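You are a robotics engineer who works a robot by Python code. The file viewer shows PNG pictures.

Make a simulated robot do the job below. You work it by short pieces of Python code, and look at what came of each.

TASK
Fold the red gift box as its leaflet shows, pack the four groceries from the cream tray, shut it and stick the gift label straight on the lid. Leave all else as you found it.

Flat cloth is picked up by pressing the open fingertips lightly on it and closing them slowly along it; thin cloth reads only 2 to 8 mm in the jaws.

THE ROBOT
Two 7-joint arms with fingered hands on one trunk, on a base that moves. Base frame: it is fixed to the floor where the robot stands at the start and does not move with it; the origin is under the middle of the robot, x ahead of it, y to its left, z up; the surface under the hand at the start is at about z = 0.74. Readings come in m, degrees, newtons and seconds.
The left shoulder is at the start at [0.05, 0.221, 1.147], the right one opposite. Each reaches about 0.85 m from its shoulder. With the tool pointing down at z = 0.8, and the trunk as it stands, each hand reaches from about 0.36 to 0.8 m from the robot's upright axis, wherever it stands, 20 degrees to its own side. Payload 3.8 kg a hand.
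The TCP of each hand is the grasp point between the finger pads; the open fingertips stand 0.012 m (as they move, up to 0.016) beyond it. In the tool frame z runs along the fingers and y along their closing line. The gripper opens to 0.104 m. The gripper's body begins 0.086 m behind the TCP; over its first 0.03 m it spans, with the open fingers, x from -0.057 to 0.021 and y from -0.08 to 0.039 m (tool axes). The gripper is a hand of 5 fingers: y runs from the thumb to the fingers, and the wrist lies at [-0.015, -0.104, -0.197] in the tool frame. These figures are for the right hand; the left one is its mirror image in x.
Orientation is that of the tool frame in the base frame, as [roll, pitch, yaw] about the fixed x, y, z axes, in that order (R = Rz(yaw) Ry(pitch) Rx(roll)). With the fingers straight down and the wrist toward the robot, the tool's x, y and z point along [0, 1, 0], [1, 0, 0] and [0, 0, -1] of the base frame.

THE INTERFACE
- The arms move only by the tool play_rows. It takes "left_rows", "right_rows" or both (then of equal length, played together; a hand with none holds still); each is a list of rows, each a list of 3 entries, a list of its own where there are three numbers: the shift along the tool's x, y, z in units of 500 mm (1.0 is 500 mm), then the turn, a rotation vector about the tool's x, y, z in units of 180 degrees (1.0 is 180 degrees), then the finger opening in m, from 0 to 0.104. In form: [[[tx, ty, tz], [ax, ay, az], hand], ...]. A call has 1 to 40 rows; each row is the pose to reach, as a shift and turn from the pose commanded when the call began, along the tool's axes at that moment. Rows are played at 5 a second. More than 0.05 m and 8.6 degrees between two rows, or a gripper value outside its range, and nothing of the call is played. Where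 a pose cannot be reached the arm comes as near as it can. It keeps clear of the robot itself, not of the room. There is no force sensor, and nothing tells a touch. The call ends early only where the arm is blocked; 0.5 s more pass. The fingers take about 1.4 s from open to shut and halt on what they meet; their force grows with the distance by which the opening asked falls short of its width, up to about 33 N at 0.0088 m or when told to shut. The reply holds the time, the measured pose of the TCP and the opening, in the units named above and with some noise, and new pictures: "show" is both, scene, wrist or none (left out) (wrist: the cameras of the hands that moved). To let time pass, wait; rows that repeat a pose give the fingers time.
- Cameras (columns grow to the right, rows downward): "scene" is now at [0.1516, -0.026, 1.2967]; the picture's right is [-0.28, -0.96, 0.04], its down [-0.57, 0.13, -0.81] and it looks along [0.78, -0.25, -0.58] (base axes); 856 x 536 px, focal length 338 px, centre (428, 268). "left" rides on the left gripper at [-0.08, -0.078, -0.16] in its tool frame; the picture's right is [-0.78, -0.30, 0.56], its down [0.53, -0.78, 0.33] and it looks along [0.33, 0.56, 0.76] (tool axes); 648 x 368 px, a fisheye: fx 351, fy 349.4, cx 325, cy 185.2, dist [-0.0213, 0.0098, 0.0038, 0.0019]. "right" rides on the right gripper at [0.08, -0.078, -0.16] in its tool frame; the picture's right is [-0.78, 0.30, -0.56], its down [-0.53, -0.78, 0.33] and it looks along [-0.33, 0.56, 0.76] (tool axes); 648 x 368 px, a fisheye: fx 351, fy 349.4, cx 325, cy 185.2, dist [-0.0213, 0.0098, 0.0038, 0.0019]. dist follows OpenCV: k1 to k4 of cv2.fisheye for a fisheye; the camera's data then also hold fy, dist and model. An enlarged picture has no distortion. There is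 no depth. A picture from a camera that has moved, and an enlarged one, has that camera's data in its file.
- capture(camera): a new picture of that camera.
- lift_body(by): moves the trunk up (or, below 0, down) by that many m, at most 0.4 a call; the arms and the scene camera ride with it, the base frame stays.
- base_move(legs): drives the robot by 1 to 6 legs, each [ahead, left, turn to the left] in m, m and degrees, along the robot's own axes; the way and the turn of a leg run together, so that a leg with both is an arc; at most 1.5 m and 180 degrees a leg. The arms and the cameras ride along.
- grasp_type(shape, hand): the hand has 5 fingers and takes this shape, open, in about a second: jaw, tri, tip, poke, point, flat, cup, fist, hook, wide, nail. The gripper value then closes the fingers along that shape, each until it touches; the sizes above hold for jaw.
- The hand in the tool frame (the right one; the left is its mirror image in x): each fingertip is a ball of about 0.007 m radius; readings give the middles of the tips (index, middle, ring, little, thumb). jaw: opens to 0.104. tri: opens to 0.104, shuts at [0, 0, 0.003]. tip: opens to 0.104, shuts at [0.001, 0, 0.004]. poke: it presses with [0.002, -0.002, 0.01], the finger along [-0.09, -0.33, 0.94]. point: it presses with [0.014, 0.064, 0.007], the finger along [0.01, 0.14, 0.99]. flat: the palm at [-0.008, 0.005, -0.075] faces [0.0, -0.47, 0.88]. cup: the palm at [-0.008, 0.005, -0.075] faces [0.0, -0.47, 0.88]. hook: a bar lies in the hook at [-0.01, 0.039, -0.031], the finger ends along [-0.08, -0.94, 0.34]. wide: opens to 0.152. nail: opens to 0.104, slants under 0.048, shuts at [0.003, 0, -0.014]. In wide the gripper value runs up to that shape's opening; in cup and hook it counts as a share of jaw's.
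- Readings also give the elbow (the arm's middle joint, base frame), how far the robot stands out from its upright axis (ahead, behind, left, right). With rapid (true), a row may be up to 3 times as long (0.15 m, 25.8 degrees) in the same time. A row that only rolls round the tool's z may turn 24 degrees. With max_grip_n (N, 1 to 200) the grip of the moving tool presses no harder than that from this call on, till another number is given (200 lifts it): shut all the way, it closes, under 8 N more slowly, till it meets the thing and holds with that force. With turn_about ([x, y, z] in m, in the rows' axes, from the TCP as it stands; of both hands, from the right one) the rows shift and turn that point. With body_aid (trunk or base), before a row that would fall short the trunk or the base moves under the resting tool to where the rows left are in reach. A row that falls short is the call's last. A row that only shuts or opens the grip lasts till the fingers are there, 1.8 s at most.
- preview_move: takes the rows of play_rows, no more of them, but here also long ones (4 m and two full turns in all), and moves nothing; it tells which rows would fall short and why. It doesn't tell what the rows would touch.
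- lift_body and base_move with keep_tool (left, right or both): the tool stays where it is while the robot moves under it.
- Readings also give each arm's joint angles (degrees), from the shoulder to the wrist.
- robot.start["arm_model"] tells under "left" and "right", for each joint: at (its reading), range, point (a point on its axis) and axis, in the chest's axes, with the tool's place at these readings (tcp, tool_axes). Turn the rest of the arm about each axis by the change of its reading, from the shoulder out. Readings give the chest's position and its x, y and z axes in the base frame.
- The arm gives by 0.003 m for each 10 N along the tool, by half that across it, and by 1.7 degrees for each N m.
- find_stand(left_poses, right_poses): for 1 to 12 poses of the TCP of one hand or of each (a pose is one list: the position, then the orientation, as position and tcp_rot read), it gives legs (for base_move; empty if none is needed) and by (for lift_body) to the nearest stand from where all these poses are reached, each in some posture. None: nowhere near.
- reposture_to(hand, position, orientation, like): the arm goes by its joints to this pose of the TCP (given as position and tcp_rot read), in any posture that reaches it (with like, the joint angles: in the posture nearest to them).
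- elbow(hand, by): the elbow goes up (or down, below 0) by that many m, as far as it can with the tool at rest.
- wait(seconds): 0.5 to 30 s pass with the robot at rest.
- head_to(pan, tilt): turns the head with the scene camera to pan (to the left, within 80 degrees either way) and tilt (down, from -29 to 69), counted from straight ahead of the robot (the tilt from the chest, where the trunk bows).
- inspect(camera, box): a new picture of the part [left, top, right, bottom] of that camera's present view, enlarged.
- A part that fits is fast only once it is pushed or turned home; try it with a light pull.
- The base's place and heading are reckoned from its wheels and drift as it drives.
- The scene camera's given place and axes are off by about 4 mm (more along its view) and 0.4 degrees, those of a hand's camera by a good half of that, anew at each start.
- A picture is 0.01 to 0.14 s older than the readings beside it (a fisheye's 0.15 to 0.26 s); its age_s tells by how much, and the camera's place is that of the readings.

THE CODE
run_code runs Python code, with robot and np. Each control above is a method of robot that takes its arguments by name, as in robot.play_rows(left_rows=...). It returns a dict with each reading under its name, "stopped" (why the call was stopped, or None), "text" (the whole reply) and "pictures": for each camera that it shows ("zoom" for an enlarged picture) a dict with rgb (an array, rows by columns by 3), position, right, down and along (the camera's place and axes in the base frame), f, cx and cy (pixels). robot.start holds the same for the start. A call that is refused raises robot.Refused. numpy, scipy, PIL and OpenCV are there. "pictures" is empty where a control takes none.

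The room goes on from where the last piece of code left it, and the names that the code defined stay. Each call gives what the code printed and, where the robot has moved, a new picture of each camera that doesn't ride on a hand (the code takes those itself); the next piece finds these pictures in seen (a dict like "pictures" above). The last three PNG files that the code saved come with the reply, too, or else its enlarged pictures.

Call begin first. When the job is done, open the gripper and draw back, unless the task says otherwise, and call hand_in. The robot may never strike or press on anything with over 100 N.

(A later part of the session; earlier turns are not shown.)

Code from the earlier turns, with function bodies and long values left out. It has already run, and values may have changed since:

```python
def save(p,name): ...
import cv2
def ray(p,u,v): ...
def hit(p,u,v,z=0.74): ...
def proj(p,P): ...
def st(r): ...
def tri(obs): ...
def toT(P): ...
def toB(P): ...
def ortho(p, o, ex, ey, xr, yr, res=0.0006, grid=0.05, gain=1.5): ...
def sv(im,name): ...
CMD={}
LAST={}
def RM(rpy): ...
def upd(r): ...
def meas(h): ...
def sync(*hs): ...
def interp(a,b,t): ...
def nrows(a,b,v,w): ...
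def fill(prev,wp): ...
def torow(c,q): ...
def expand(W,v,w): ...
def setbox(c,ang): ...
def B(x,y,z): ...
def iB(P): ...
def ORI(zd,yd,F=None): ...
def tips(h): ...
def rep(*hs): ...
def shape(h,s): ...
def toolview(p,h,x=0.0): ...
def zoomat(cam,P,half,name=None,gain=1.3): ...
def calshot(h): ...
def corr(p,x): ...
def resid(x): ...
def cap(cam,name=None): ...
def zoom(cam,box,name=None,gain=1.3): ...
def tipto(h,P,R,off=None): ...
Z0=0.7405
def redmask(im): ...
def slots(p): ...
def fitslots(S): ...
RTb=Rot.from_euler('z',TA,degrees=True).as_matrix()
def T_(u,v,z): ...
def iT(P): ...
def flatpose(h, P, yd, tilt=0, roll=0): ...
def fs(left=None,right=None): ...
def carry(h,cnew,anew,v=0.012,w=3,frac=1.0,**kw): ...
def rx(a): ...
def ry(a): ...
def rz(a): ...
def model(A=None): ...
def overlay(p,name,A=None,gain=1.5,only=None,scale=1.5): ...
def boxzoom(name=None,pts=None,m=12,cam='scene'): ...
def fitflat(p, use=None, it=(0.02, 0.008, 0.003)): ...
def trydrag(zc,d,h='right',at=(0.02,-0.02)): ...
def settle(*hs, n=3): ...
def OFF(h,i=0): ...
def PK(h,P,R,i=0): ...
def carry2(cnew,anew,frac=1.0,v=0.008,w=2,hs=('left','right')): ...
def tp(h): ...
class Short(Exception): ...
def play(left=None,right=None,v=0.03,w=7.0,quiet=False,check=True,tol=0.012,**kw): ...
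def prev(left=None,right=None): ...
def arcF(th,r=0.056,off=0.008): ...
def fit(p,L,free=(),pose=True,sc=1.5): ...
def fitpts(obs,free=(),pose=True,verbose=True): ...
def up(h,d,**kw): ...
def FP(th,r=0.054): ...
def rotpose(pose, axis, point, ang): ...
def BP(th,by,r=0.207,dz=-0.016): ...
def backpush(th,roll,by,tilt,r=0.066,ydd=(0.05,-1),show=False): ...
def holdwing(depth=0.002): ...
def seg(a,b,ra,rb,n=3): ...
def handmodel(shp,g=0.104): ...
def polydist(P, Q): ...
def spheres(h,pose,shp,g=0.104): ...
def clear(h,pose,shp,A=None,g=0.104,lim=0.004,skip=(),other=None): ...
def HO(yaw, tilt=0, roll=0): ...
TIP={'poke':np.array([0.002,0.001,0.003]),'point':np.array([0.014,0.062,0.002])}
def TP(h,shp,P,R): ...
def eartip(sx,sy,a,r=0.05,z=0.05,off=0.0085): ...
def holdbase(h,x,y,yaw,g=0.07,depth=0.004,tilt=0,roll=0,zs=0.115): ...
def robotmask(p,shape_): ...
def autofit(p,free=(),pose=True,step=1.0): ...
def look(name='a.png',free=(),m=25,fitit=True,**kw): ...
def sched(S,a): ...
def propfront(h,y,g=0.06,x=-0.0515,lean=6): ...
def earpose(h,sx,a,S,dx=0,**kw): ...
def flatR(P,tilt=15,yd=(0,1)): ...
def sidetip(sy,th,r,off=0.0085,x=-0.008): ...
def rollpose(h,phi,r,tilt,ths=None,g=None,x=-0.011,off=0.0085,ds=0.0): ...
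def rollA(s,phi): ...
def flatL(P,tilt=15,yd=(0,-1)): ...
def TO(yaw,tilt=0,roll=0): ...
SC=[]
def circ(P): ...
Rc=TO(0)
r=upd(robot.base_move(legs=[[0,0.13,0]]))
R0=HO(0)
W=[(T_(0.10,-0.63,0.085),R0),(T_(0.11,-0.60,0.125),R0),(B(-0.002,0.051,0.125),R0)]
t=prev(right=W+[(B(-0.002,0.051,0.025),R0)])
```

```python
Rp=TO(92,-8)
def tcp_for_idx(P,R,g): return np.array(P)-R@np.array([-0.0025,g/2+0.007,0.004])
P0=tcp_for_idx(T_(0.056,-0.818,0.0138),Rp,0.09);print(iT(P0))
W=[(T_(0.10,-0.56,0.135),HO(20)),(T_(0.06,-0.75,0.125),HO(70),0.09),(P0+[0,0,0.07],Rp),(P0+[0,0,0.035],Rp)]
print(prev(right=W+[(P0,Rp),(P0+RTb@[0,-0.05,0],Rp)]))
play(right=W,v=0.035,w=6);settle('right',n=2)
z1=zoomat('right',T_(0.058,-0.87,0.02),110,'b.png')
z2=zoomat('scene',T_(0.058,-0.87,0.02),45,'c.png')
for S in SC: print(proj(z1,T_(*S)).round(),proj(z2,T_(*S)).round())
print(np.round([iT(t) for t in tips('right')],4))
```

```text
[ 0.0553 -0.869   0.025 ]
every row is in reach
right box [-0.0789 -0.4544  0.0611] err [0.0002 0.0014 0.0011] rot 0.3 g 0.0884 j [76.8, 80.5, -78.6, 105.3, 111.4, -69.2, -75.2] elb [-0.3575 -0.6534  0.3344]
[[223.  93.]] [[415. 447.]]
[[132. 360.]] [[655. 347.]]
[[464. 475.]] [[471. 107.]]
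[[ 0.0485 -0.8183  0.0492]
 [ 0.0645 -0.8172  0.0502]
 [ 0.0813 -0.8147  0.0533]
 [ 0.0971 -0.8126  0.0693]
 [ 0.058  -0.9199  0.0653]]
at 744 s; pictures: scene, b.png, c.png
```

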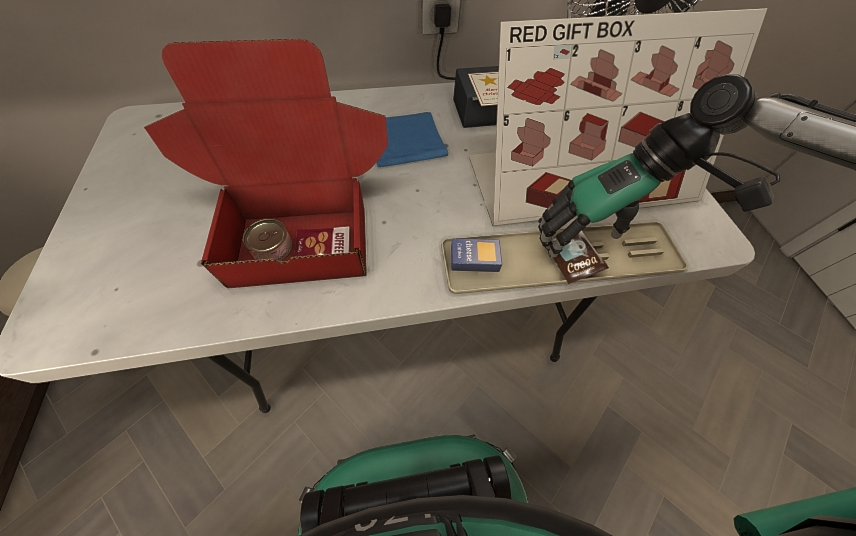

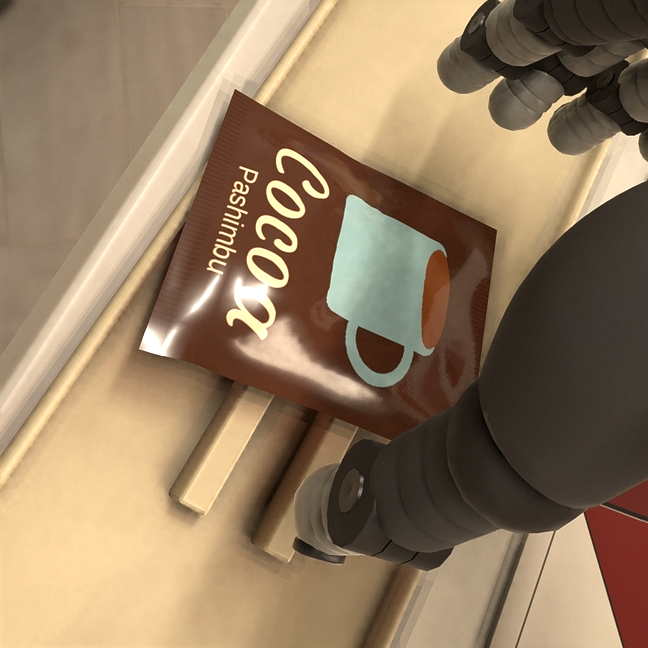

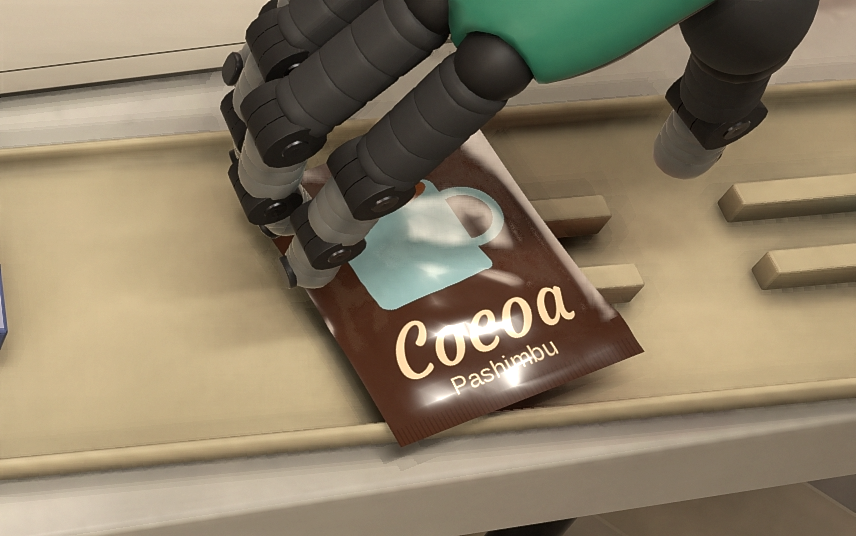

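```python
for a,b in(((235,89),(401,446)),((138,349),(644,351)),((170,491),(643,284)),((205,509),(633,264))):
    X,e=tri([(z1,*a),(z2,*b)]);print(iT(X).round(4),e)
P0=tcp_for_idx(T_(0.058,-0.816,0.0138),Rp,0.09)
play(right=[(P0+[0,0,0.03],Rp),(P0,Rp)],v=0.008,quiet=True)
print(np.round([iT(t) for t in tips('right')],4))
play(right=[(P0+RTb@[0.001,-0.03,0],Rp)],v=0.004)
z1=zoomat('right',T_(0.058,-0.89,0.02),110,'b.png')
z2=zoomat('scene',T_(0.058,-0.88,0.02),45,'c.png')
print(np.round([iT(t) for t in tips('right')],4))
```

```text
[ 0.0074 -0.8407  0.0168] [array([-1.6, -0.3]), array([-0.8, -1.3])]
[ 0.0168 -0.9073  0.0334] [array([-0.8, -0.1]), array([-0.4, -0.5])]
[ 0.0434 -0.9281  0.0189] [array([5.2, 0.9]), array([2. , 3.6])]
[ 0.0516 -0.9285  0.0186] [array([0.1, 0.1]), array([0. , 0.1])]
[[ 0.0509 -0.8197  0.0108]
 [ 0.0668 -0.8186  0.0118]
 [ 0.0837 -0.8161  0.0149]
 [ 0.0994 -0.814   0.0309]
 [ 0.0603 -0.9213  0.0269]]
right box [-0.0725 -0.4855  0.0231] err [ 0.0021 -0.0019 -0.0019] rot 0.3 g 0.0885 j [78.3, 79.9, -85.5, 98.7, 113.6, -66.4, -83.4] elb [-0.3526 -0.6496  0.3339]
[[ 0.0523 -0.848   0.0119]
 [ 0.07   -0.8476  0.0117]
 [ 0.086  -0.8461  0.0153]
 [ 0.1018 -0.844   0.0313]
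 [ 0.0626 -0.9513  0.0273]]
at 747 s; pictures: scene, b.png, c.png
```

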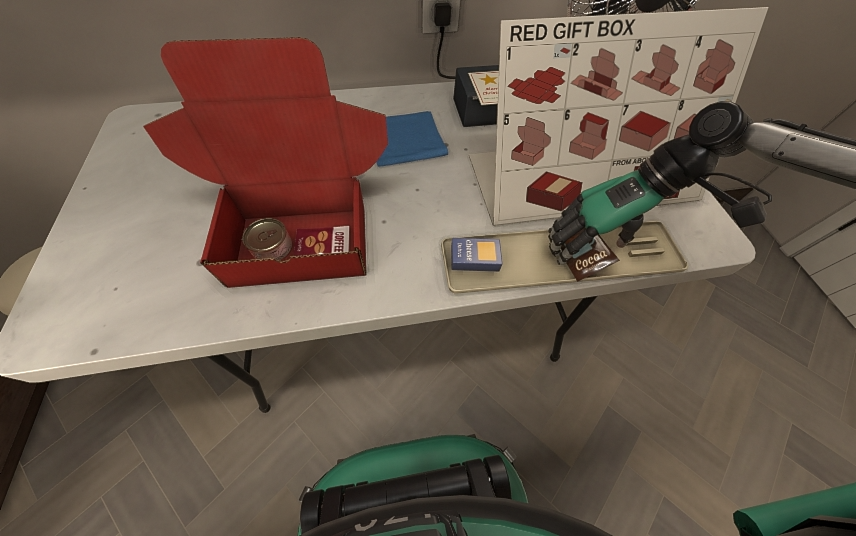

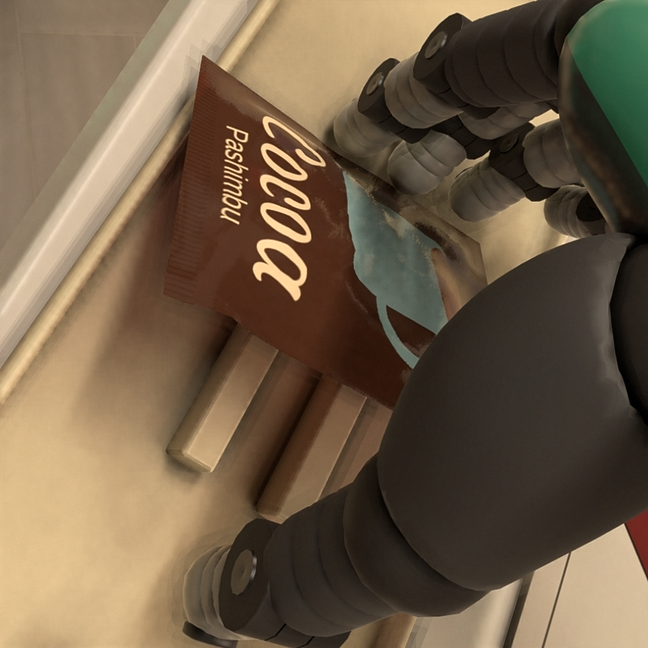

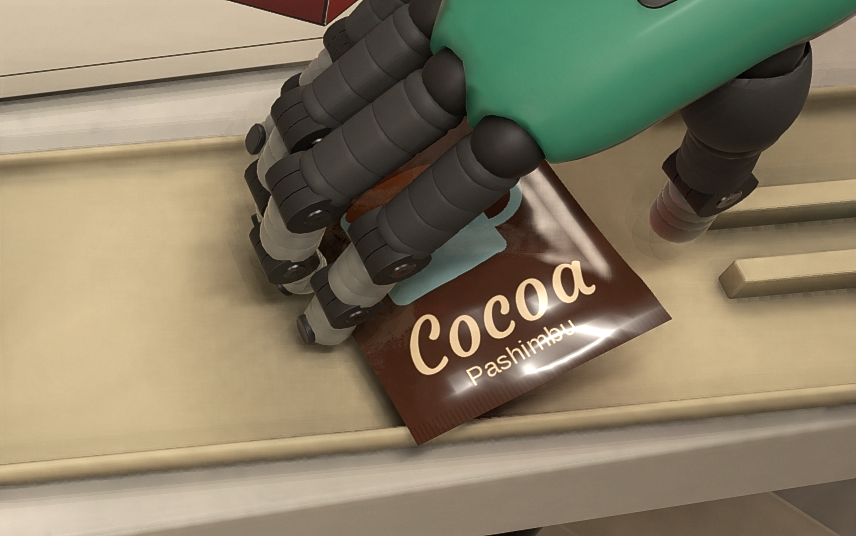

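```python
P1=CMD['right'][0]
play(right=[(P1+RTb@[0,-0.002,0.007],Rp),(P1+RTb@[0,0.006,0.009],Rp)],v=0.003)
robot.wait(seconds=0.5)
z1=zoomat('right',T_(0.058,-0.89,0.02),110,'b.png')
z2=zoomat('scene',T_(0.058,-0.88,0.02),45,'c.png')
print(np.round([iT(t) for t in tips('right')],4))
```

```text
right box [-0.0739 -0.4778  0.0329] err [ 0.001  -0.0003 -0.0011] rot 0.2 g 0.089 j [78.9, 80.1, -84.7, 100.3, 113.1, -67.1, -81.4] elb [-0.3544 -0.654   0.3352]
[[ 0.0512 -0.8403  0.0217]
 [ 0.0683 -0.839   0.0222]
 [ 0.0849 -0.8383  0.0251]
 [ 0.1007 -0.8362  0.0411]
 [ 0.0617 -0.9436  0.0371]]
at 749 s; pictures: scene, b.png, c.png
```

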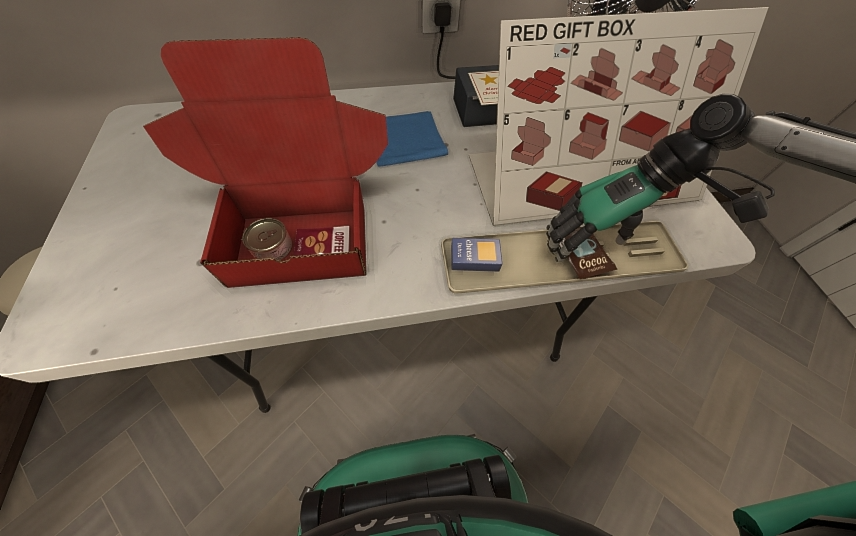

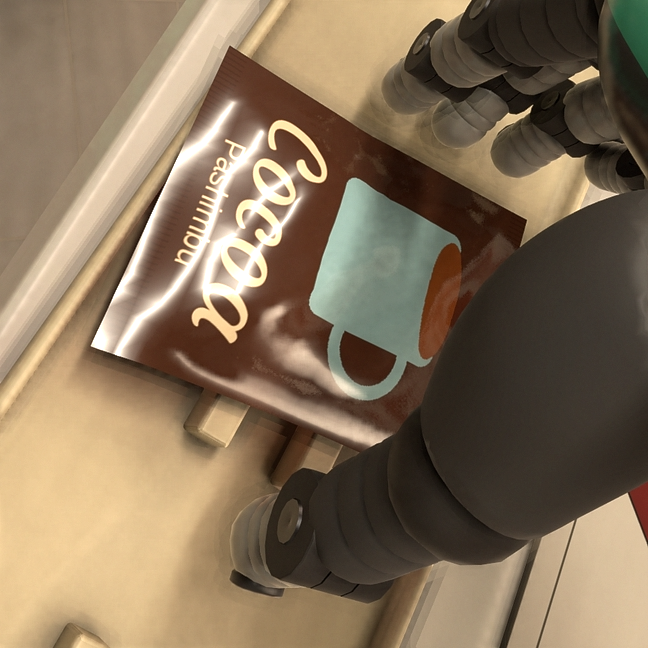

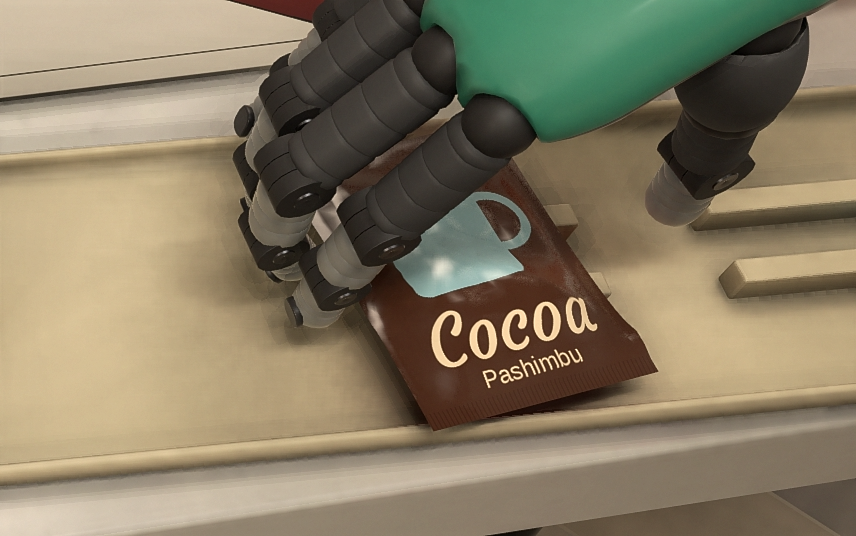

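```python
SC=[]
for a,b in(((230,45),(434,430)),((91,347),(657,372))):
    X,e=tri([(z1,*a),(z2,*b)]);print(iT(X).round(4),e);SC.append(iT(X))
print(iT(hit(z1,526,220,Z0+0.0228)))
for q in((186,428),(222,441),(270,482),(310,490)): print(iT(hit(z1,*q,Z0+0.018)))
for q in((603,272),(611,292),(569,204),(577,224)): print(iT(hit(z2,*q,Z0+0.018)))
```

```text
[ 0.0079 -0.8569  0.0245] [array([0.2, 0. ]), array([-0. ,  0.2])]
[ 0.0156 -0.9254  0.0241] [array([0.5, 0.1]), array([0.1, 0.4])]
[ 0.0963 -0.8468  0.0228]
[ 0.0417 -0.9293  0.018 ]
[ 0.0499 -0.9282  0.018 ]
[ 0.0635 -0.9307  0.018 ]
[ 0.0727 -0.9283  0.018 ]
[ 0.0521 -0.9301  0.018 ]
[ 0.0454 -0.9293  0.018 ]
[ 0.076  -0.9308  0.018 ]
[ 0.069 -0.93   0.018]
at 749 s; pictures: none, as the robot has not moved
```

```python
Rs=TO(94)
play(right=[(T_(0.055,-0.891,0.034),Rs,0.088)],v=0.004,w=2,quiet=True);settle('right',n=2)
play(right=[(T_(0.055,-0.8935,0.0208),Rs)],v=0.004,quiet=True)
print(np.round([iT(t) for t in tips('right')],4))
play(right=[(None,None,0.053)],max_grip_n=4)
upd(robot.wait(seconds=1.5));print(LAST['right_grip_width'],np.round([iT(t) for t in tips('right')],4))
z1=zoomat('right',T_(0.058,-0.895,0.025),110,'a.png')
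up('right',0.014,v=0.004)
for i in range(6):
    upd(robot.wait(seconds=1.5));print(LAST['right_grip_width'],end=' ')
print(np.round([iT(t) for t in tips('right')],4))
z1=zoomat('right',T_(0.058,-0.895,0.04),110,'b.png')
z2=zoomat('scene',T_(0.058,-0.89,0.035),45,'c.png')
```

```text
[[ 0.0456 -0.8433  0.017 ]
 [ 0.063  -0.8426  0.0167]
 [ 0.079  -0.8413  0.0208]
 [ 0.0941 -0.8449  0.0365]
 [ 0.0595 -0.9473  0.0185]]
right box [-0.0772 -0.4817  0.0214] err [ 0.0009 -0.0015  0.0006] rot 0.1 g 0.0631 j [75.4, 79.5, -84.2, 94.1, 123.2, -68.1, -93.3] elb [-0.3553 -0.6509  0.3294]
0.0615 [[ 0.0477 -0.8576  0.018 ]
 [ 0.064  -0.855   0.0171]
 [ 0.0814 -0.8545  0.0212]
 [ 0.0953 -0.8575  0.0332]
 [ 0.0581 -0.9342  0.0179]]
0.0608 0.0607 0.0607 0.0607 0.0605 0.0605 [[ 0.0489 -0.8582  0.0308]
 [ 0.0663 -0.8557  0.0304]
 [ 0.0809 -0.8551  0.0342]
 [ 0.0968 -0.8572  0.0465]
 [ 0.0585 -0.9328  0.031 ]]
at 765 s; pictures: scene, a.png, b.png, c.png
```

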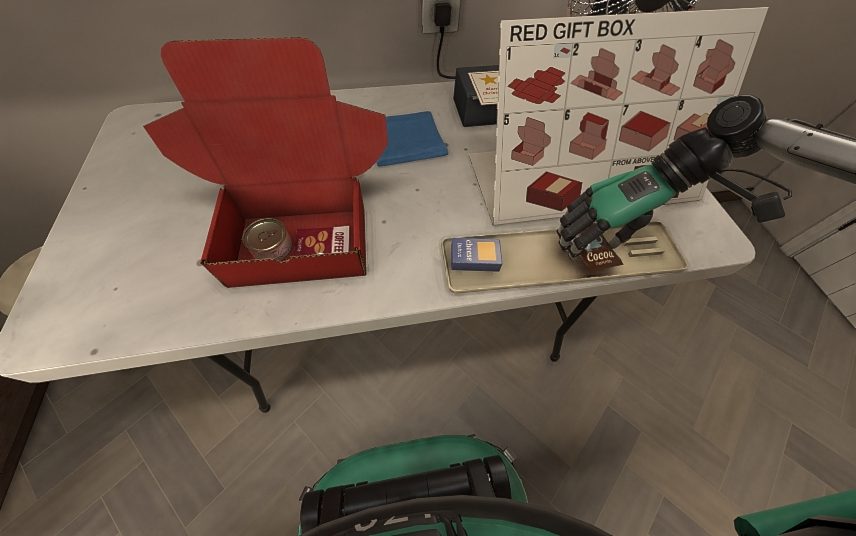

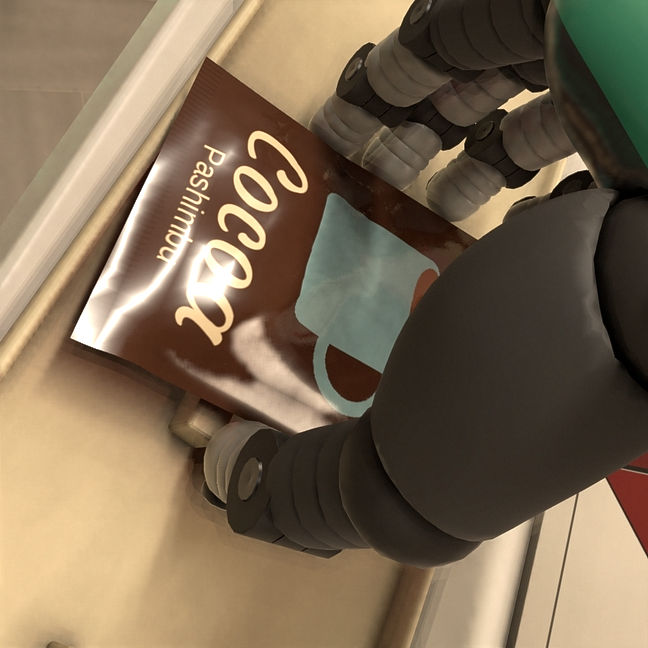

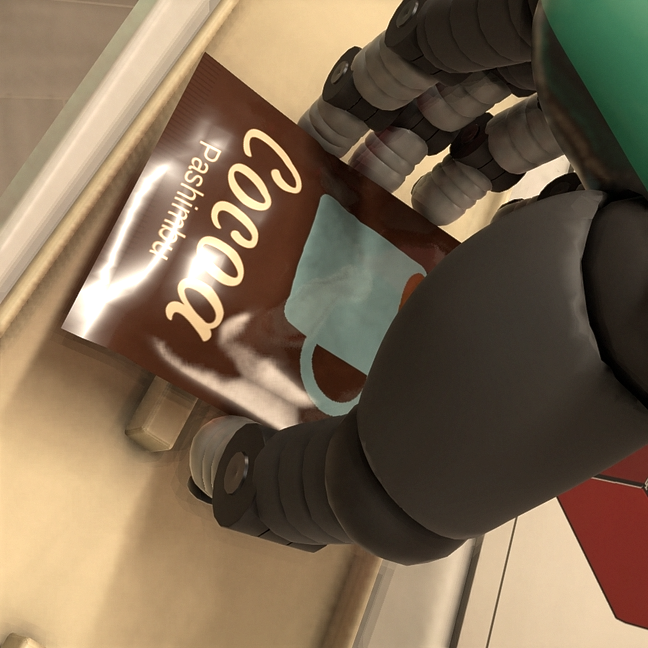

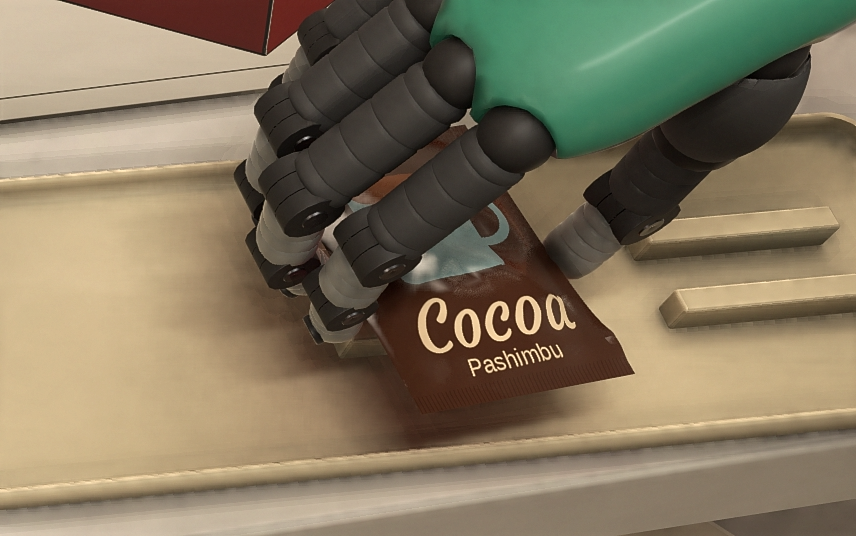

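```python
R0=HO(0)
for wp in [(T_(0.06,-0.87,0.052),Rs),(T_(0.065,-0.72,0.052),HO(60)),(T_(0.10,-0.62,0.052),HO(5)),(T_(0.11,-0.61,0.105),R0),(B(-0.002,-0.036,0.105),R0),(B(-0.002,-0.036,0.045),R0)]:
    play(right=[wp],v=0.012,w=4,quiet=True);print(LAST['right_grip_width'],end=' ')
    assert LAST['right_grip_width']>0.056
play(right=[(B(-0.002,-0.036,0.0185),R0)],v=0.006)
z1=zoomat('right',B(0,-0.03,0.01),150,'a.png')
play(right=[(None,None,0.077)],max_grip_n=200);upd(robot.wait(seconds=0.5));tp('right')
play(right=[(B(-0.004,-0.036,0.125),R0)],v=0.012)
z1=zoomat('right',B(0,-0.03,0.01),150,'b.png')
```

```text
0.0605 0.0605 0.0605 0.0605 0.0605 0.0605 right box [-0.0019 -0.0361  0.0205] err [ 0.0001 -0.0001  0.002 ] rot 0.3 g 0.0581 j [77.9, 8.4, -89.2, 88.9, 29.8, -83.7, 86.8] elb [-0.1721 -0.3756  0.2478]
right box [-0.0018 -0.0363  0.0202] err [ 0.0002 -0.0003  0.0017] rot 0.3 g 0.075 j [77.9, 8.4, -89.2, 88.9, 29.8, -83.7, 86.8] elb [-0.1739 -0.3728  0.2464]
right [[0.0434, -0.0302, 0.0161], [0.0436, -0.0475, 0.0171], [0.0445, -0.0629, 0.0201], [0.0445, -0.0797, 0.0353], [-0.0476, -0.0362, 0.0168]]
right box [-0.0038 -0.0376  0.1263] err [ 0.0002 -0.0016  0.0013] rot 0.4 g 0.0751 j [85.3, 8.9, -80.8, 95.3, 37.6, -94.2, 82.8] elb [-0.1585 -0.3749  0.2847]
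at 784 s; pictures: scene, a.png, b.png
```

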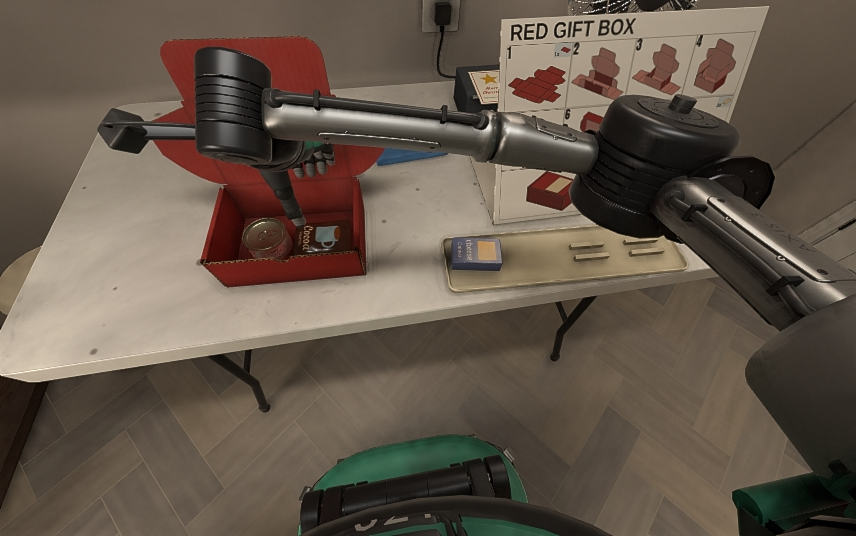

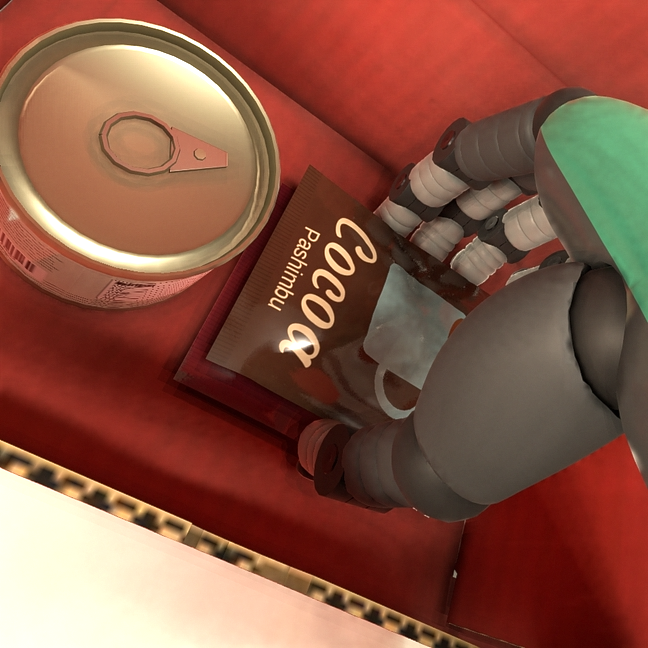

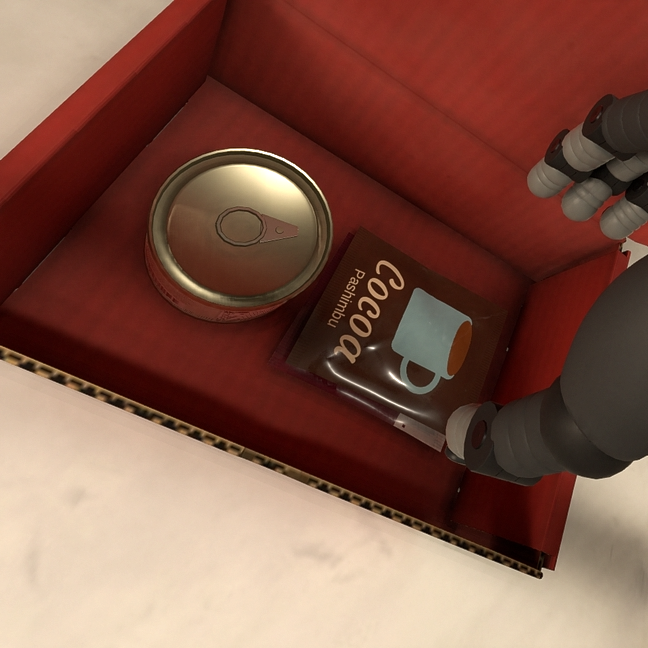

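```python
Rc=TO(-10)
play(right=[(T_(0.10,-0.60,0.125),Rc,0.064),(T_(0.083,-0.705,0.11),Rc),(T_(0.083,-0.705,0.06),Rc)],v=0.025,w=5);settle('right',n=2)
z1=zoomat('right',T_(0.083,-0.70,0.02),110,'b.png')
im=z1['rgb'].copy()
for q in [(0.113,-0.6735),(0.099,-0.752),(0.053,-0.743),(0.068,-0.665)]:
    u,v=proj(z1,T_(q[0],q[1],0.0275))[0];cv2.circle(im,(int(u),int(v)),3,(255,0,0),1)
sv(im,'b.png')
```

```text
right box [-0.0589 -0.2934  0.0597] err [ 0.0006 -0.0029 -0.0003] rot 0.2 g 0.0633 j [72.8, 60.0, -81.7, 132.6, 31.7, -82.8, 85.0] elb [-0.2786 -0.6034  0.2818]
at 789 s; pictures: scene, b.png
```

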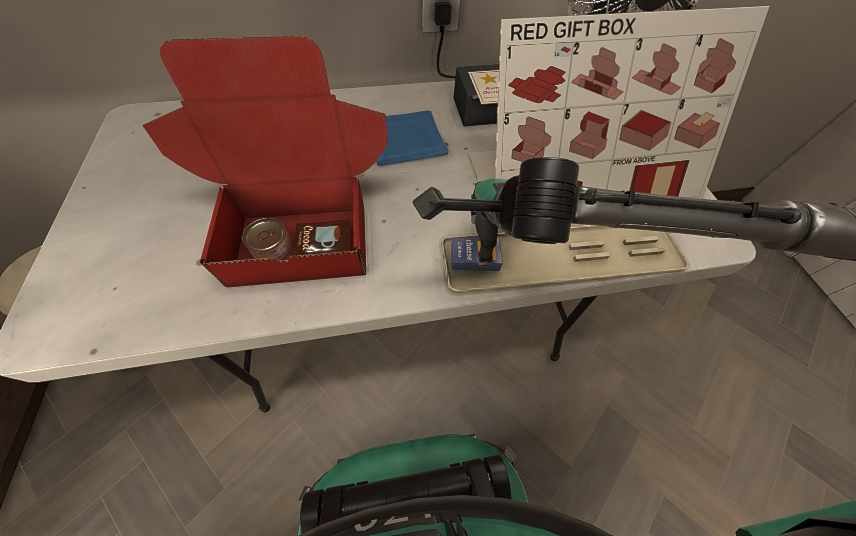

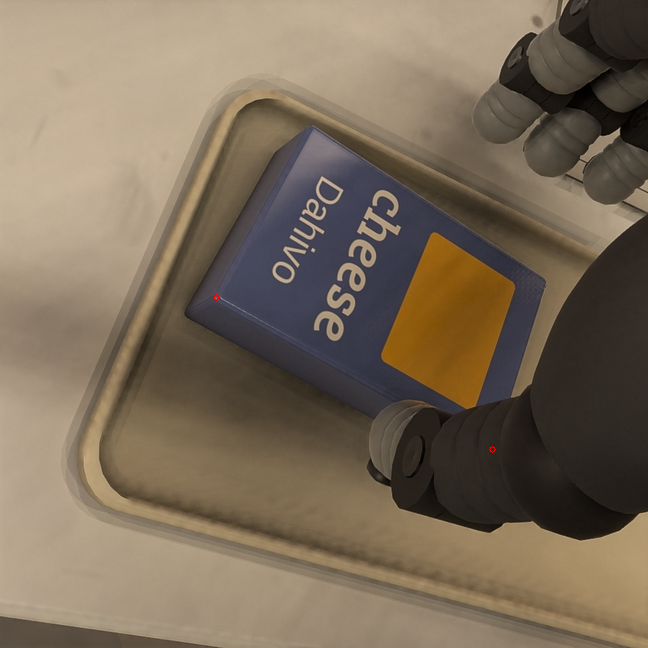

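```python
C=[iT(hit(z1,*q,Z0+0.0275)) for q in((310,127),(545,279),(217,298))];print(np.round(C,4),iT(hit(z1,450,178,Z0+0.013)))
c=(C[1]+C[2])/2;print(c)
assert abs(c[0]-0.083)<0.005 and abs(c[1]+0.708)<0.006
play(right=[(T_(c[0],c[1]+0.004,0.0235),Rc,0.060)],v=0.008)
print(np.round([iT(t) for t in tips('right')],4))
play(right=[(None,None,0.0)],max_grip_n=9)
upd(robot.wait(seconds=0.8));print(LAST['right_grip_width'],np.round([iT(t) for t in tips('right')],4))
z1=zoomat('right',T_(0.083,-0.70,0.02),110,'a.png')
up('right',0.012,v=0.006)
for i in range(3):
    upd(robot.wait(seconds=1.5));print(LAST['right_grip_width'])
z1=zoomat('right',T_(0.083,-0.70,0.032),110,'b.png')
```

```text
[[ 0.1158 -0.6744  0.0275]
 [ 0.1009 -0.7523  0.0275]
 [ 0.068  -0.6651  0.0275]] [ 0.1258 -0.724   0.013 ]
[ 0.0844 -0.7087  0.0275]
right box [-0.0584 -0.2899  0.0235] err [-0.0003  0.0003  0.    ] rot 0.3 g 0.0596 j [68.9, 57.7, -84.1, 129.1, 25.9, -80.1, 86.8] elb [-0.2744 -0.6     0.2653]
[[ 0.1212 -0.7054  0.0193]
 [ 0.1196 -0.7224  0.02  ]
 [ 0.1171 -0.7379  0.0239]
 [ 0.1145 -0.7536  0.0356]
 [ 0.0459 -0.6975  0.0206]]
right box [-0.0586 -0.2899  0.0237] err [-0.0006  0.0003  0.0002] rot 0.2 g 0.0459 j [68.9, 57.7, -84.1, 129.1, 25.9, -80.1, 86.8] elb [-0.2776 -0.5983  0.2669]
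0.0451 [[ 0.1133 -0.7034  0.0198]
 [ 0.1105 -0.7202  0.0214]
 [ 0.107  -0.7357  0.0233]
 [ 0.1028 -0.7506  0.0355]
 [ 0.0529 -0.6979  0.0202]]
0.045
0.045
0.045
at 797 s; pictures: scene, a.png, b.png
```

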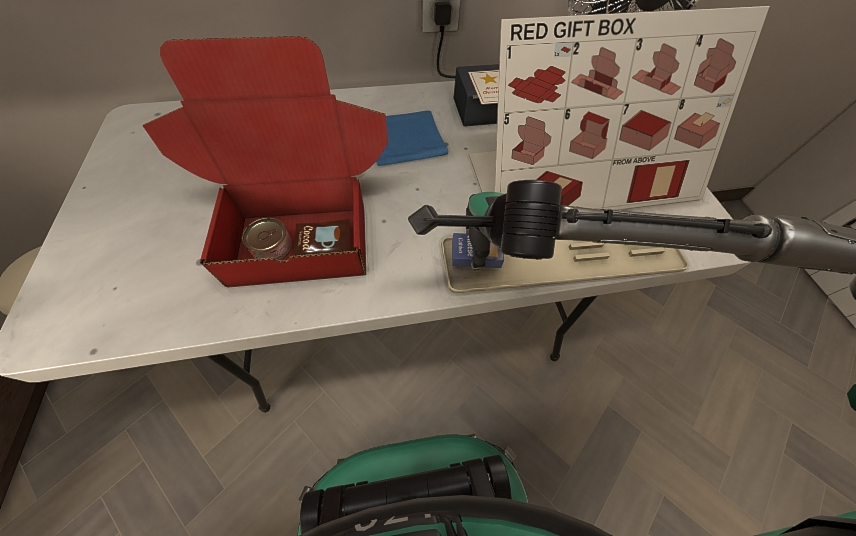

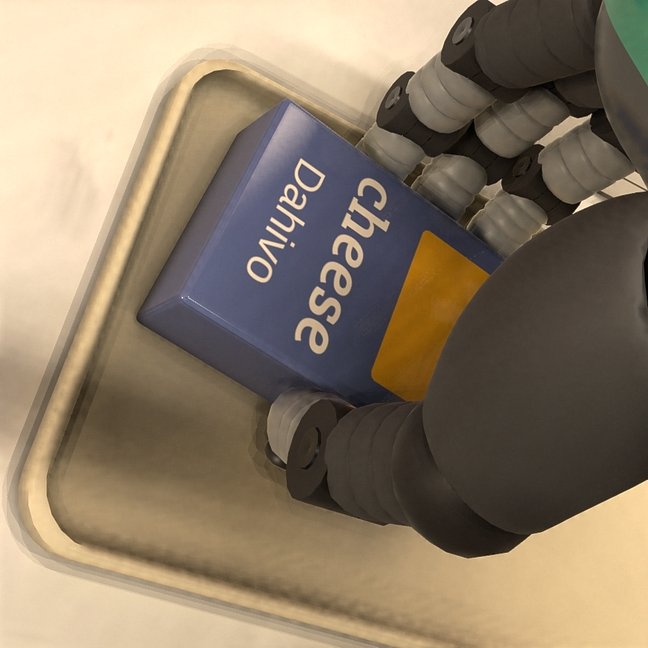

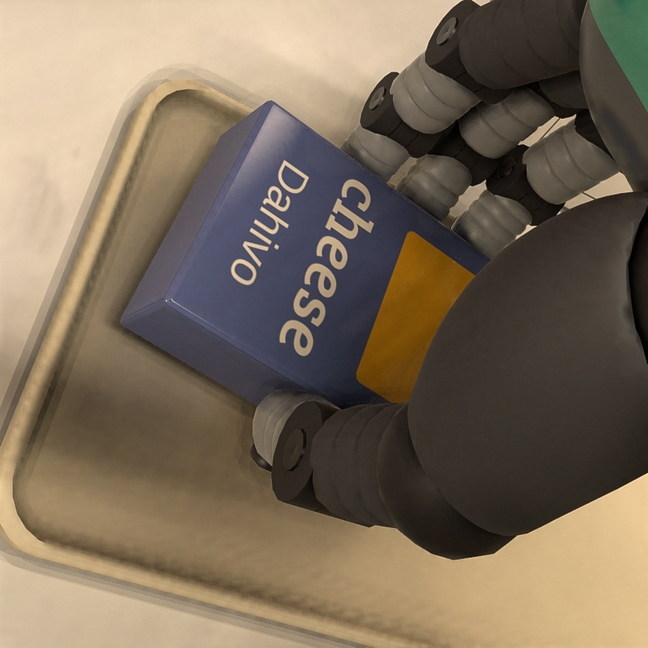

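```python
for wp in [(T_(0.085,-0.70,0.05),Rc),(T_(0.11,-0.61,0.06),R0),(T_(0.11,-0.60,0.118),R0),(B(-0.001,-0.034,0.118),R0),(B(-0.001,-0.034,0.062),R0)]:
    play(right=[wp],v=0.015,w=4,quiet=True);print(LAST['right_grip_width'],end=' ')
    assert LAST['right_grip_width']>0.042
play(right=[(B(-0.001,-0.034,0.0432),R0)],v=0.005)
z1=zoomat('right',B(0,-0.03,0.03),150,'a.png')
play(right=[(None,None,0.064)],max_grip_n=200);upd(robot.wait(seconds=0.5));tp('right')
play(right=[(B(-0.004,-0.034,0.125),R0)],v=0.015)
z1=zoomat('right',B(0,-0.03,0.02),150,'b.png')
play(right=[(T_(0.07,-0.70,0.16),TO(40))],v=0.03,quiet=True)
z=look('c.png')
```

```text
0.045 0.0447 0.0447 0.0432 0.0432 right box [-0.0016 -0.0325  0.0434] err [-0.0006  0.0015  0.0002] rot 0.1 g 0.0432 j [78.1, 7.8, -85.9, 89.8, 30.5, -86.5, 84.4] elb [-0.1693 -0.3709  0.2513]
right box [-0.0015 -0.0322  0.0432] err [-0.0005  0.0018 -0.    ] rot 0.1 g 0.0656 j [78.1, 7.8, -85.9, 89.7, 30.4, -86.4, 84.4] elb [-0.169  -0.3725  0.2496]
right [[0.0373, -0.0257, 0.0394], [0.0381, -0.0423, 0.0398], [0.0378, -0.0597, 0.0428], [0.0407, -0.0737, 0.0546], [-0.0415, -0.0322, 0.0401]]
right box [-0.0046 -0.0322  0.1249] err [-0.0006  0.0018 -0.0001] rot 0.3 g 0.0654 j [85.2, 7.9, -80.4, 94.4, 37.5, -94.3, 82.3] elb [-0.1571 -0.3709  0.2838]
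shift [0.0003 0.0003] dyaw -0.1 box [ 0.1571 -0.4174] yaw -2.9 {}
at 812 s; pictures: scene, a.png, b.png, c.png
```

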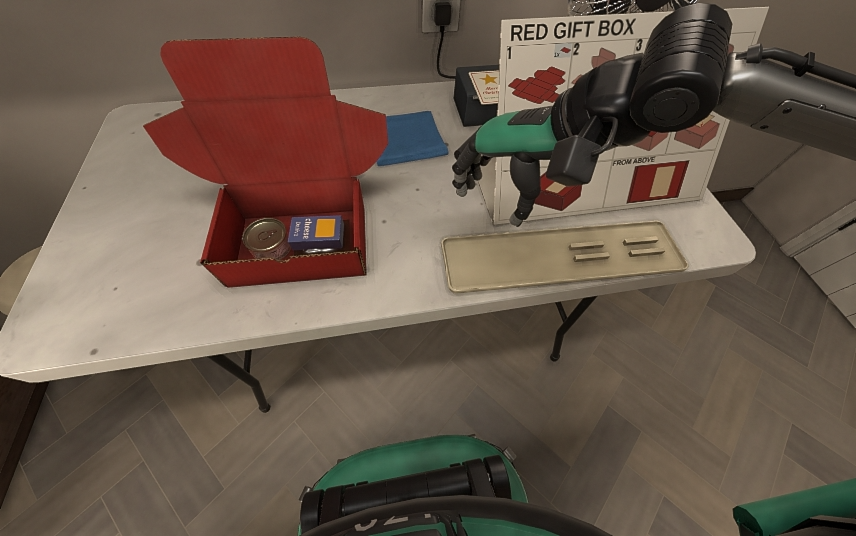

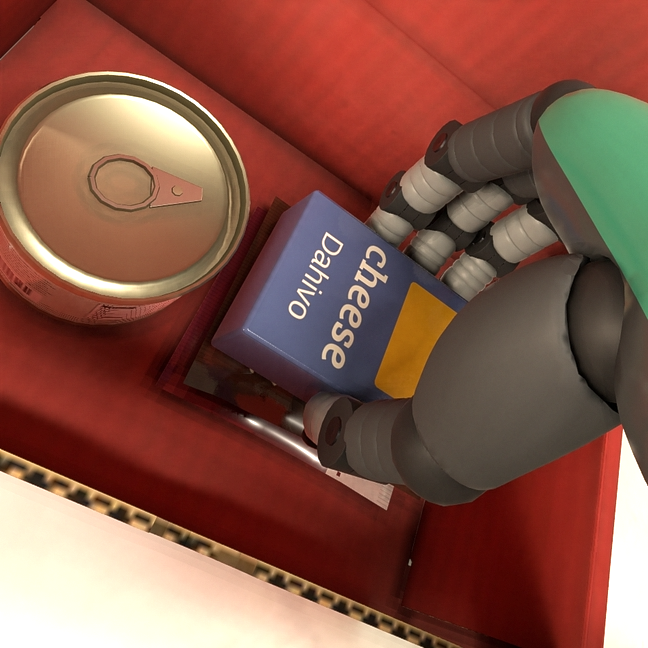

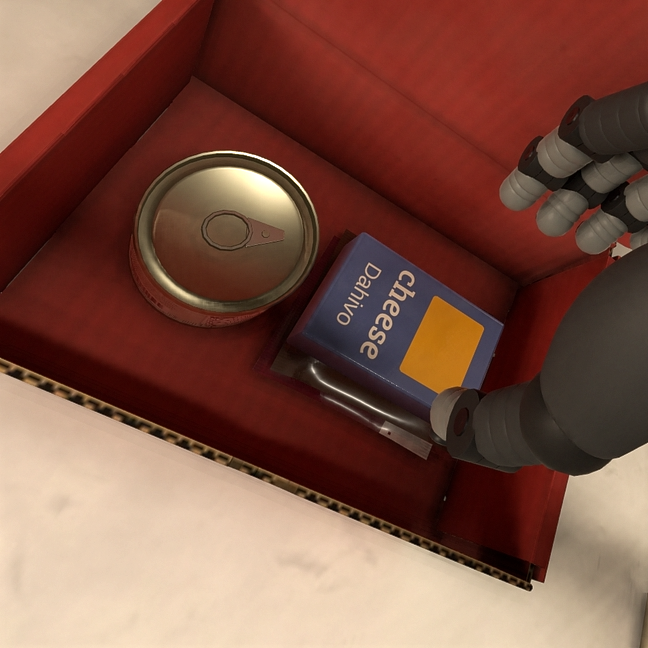

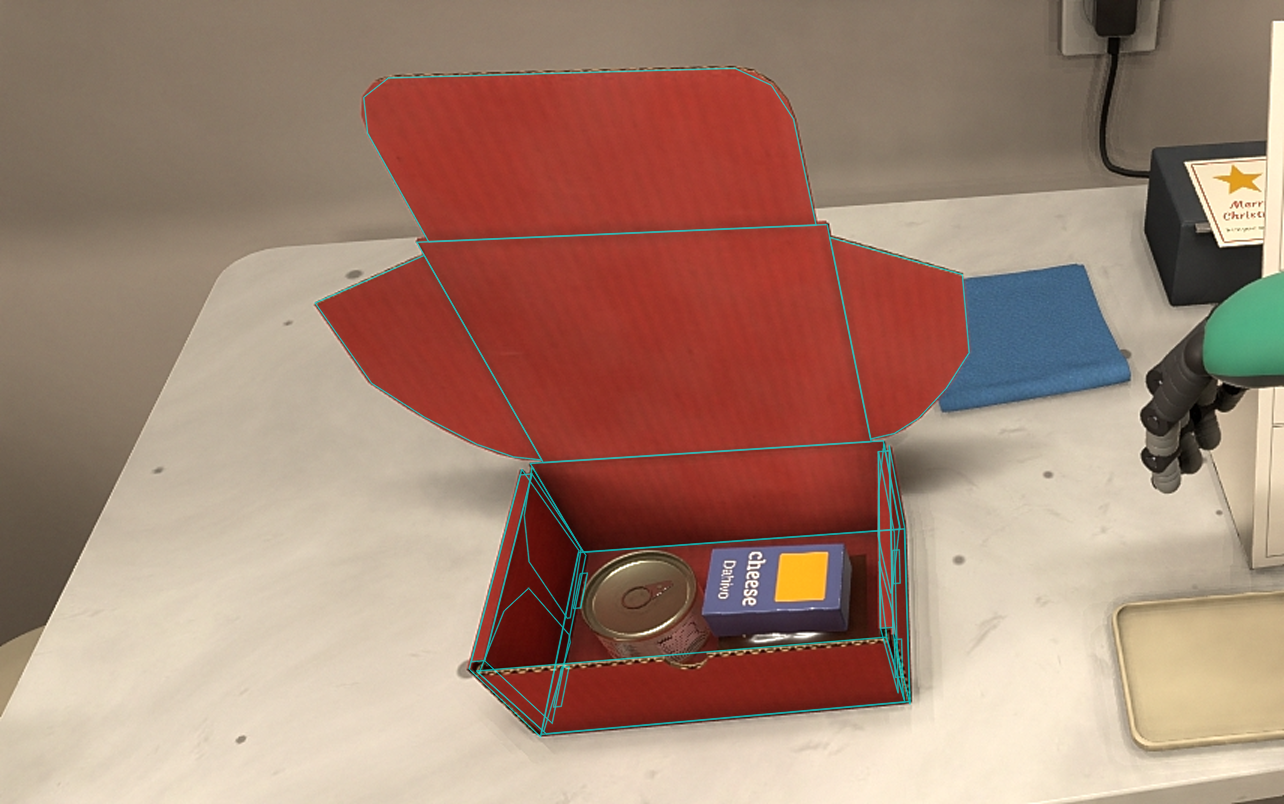

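```python
print([j['range'] for j in robot.start['arm_model']['right']['joints']] if 'joints' in robot.start['arm_model']['right'] else robot.start['arm_model']['right'])
r=upd(robot.lift_body(by=0.12));print(r['stopped']);sync()
r=upd(robot.base_move(legs=[[0.0,0.125,0.5]]));print(r['stopped'],r['robot x, y, heading'],iT([*r['robot x, y, heading'][:2],0]));sync()
r=upd(robot.head_to(pan=0,tilt=42))
print(iT(CMD['left'][0]),iT(CMD['right'][0]),LAST['chest position'])
play(right=[(T_(0.07,-0.72,0.28),TO(40))],quiet=True)
z=look('a.png',free=('Bk','lid','dL','dR','tuck'))
print(TIP)
```

```text
{'at': [34.88, 12.94, -14.5, 122.45, 10.29, -108.85, 20.16], 'range': [[-66.0, 170.0], [-23.0, 147.0], [-147.0, 147.0], [2.0, 144.0], [-164.0, 164.0], [-115.0, 115.0], [-172.0, 172.0]], 'point': [[0.0397, -0.1521, 0.0002], [0.0397, -0.2211, 0.0002], [0.0885, -0.2407, -0.0698], [0.2269, -0.2793, -0.2182], [0.2957, -0.2468, -0.1401], [0.3845, -0.1741, 0.0511], [0.4235, -0.1741, 0.0123]], 'axis': [[0.0, -1.0, 0.0], [-0.8202, 0.0, -0.572], [0.5575, -0.224, -0.7994], [0.0813, -0.9436, 0.3211], [0.3981, 0.326, 0.8574], [0.2431, -0.9388, 0.2441], [0.7084, 0.0, -0.7058]], 'slides': [False, False, False, False, False, False, False], 'tcp': [0.5158, -0.1591, -0.1294], 'tool_axes': [[0.0001, 1.0, 0.0001], [0.99, -0.0001, 0.141], [0.141, 0.0001, -0.99]]}
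None
None [0.2248, 0.3067, -50.5] [-0.3664 -0.4234 -0.7405]
[0.0295 0.0862 0.3197] [ 0.0709 -0.5733  0.2798] [0.2183, 0.3139, 1.2323]
shift [-0.0012  0.0006] dyaw -0.0 box [ 0.1559 -0.4167] yaw -3.0 {'Bk': 84.6, 'lid': -0.5, 'dL': -0.2, 'dR': 0.5, 'tuck': 0.4}
{'poke': array([0.002, 0.001, 0.003]), 'point': array([0.014 , 0.063 , 0.0005])}
at 819 s; pictures: scene, a.png
```

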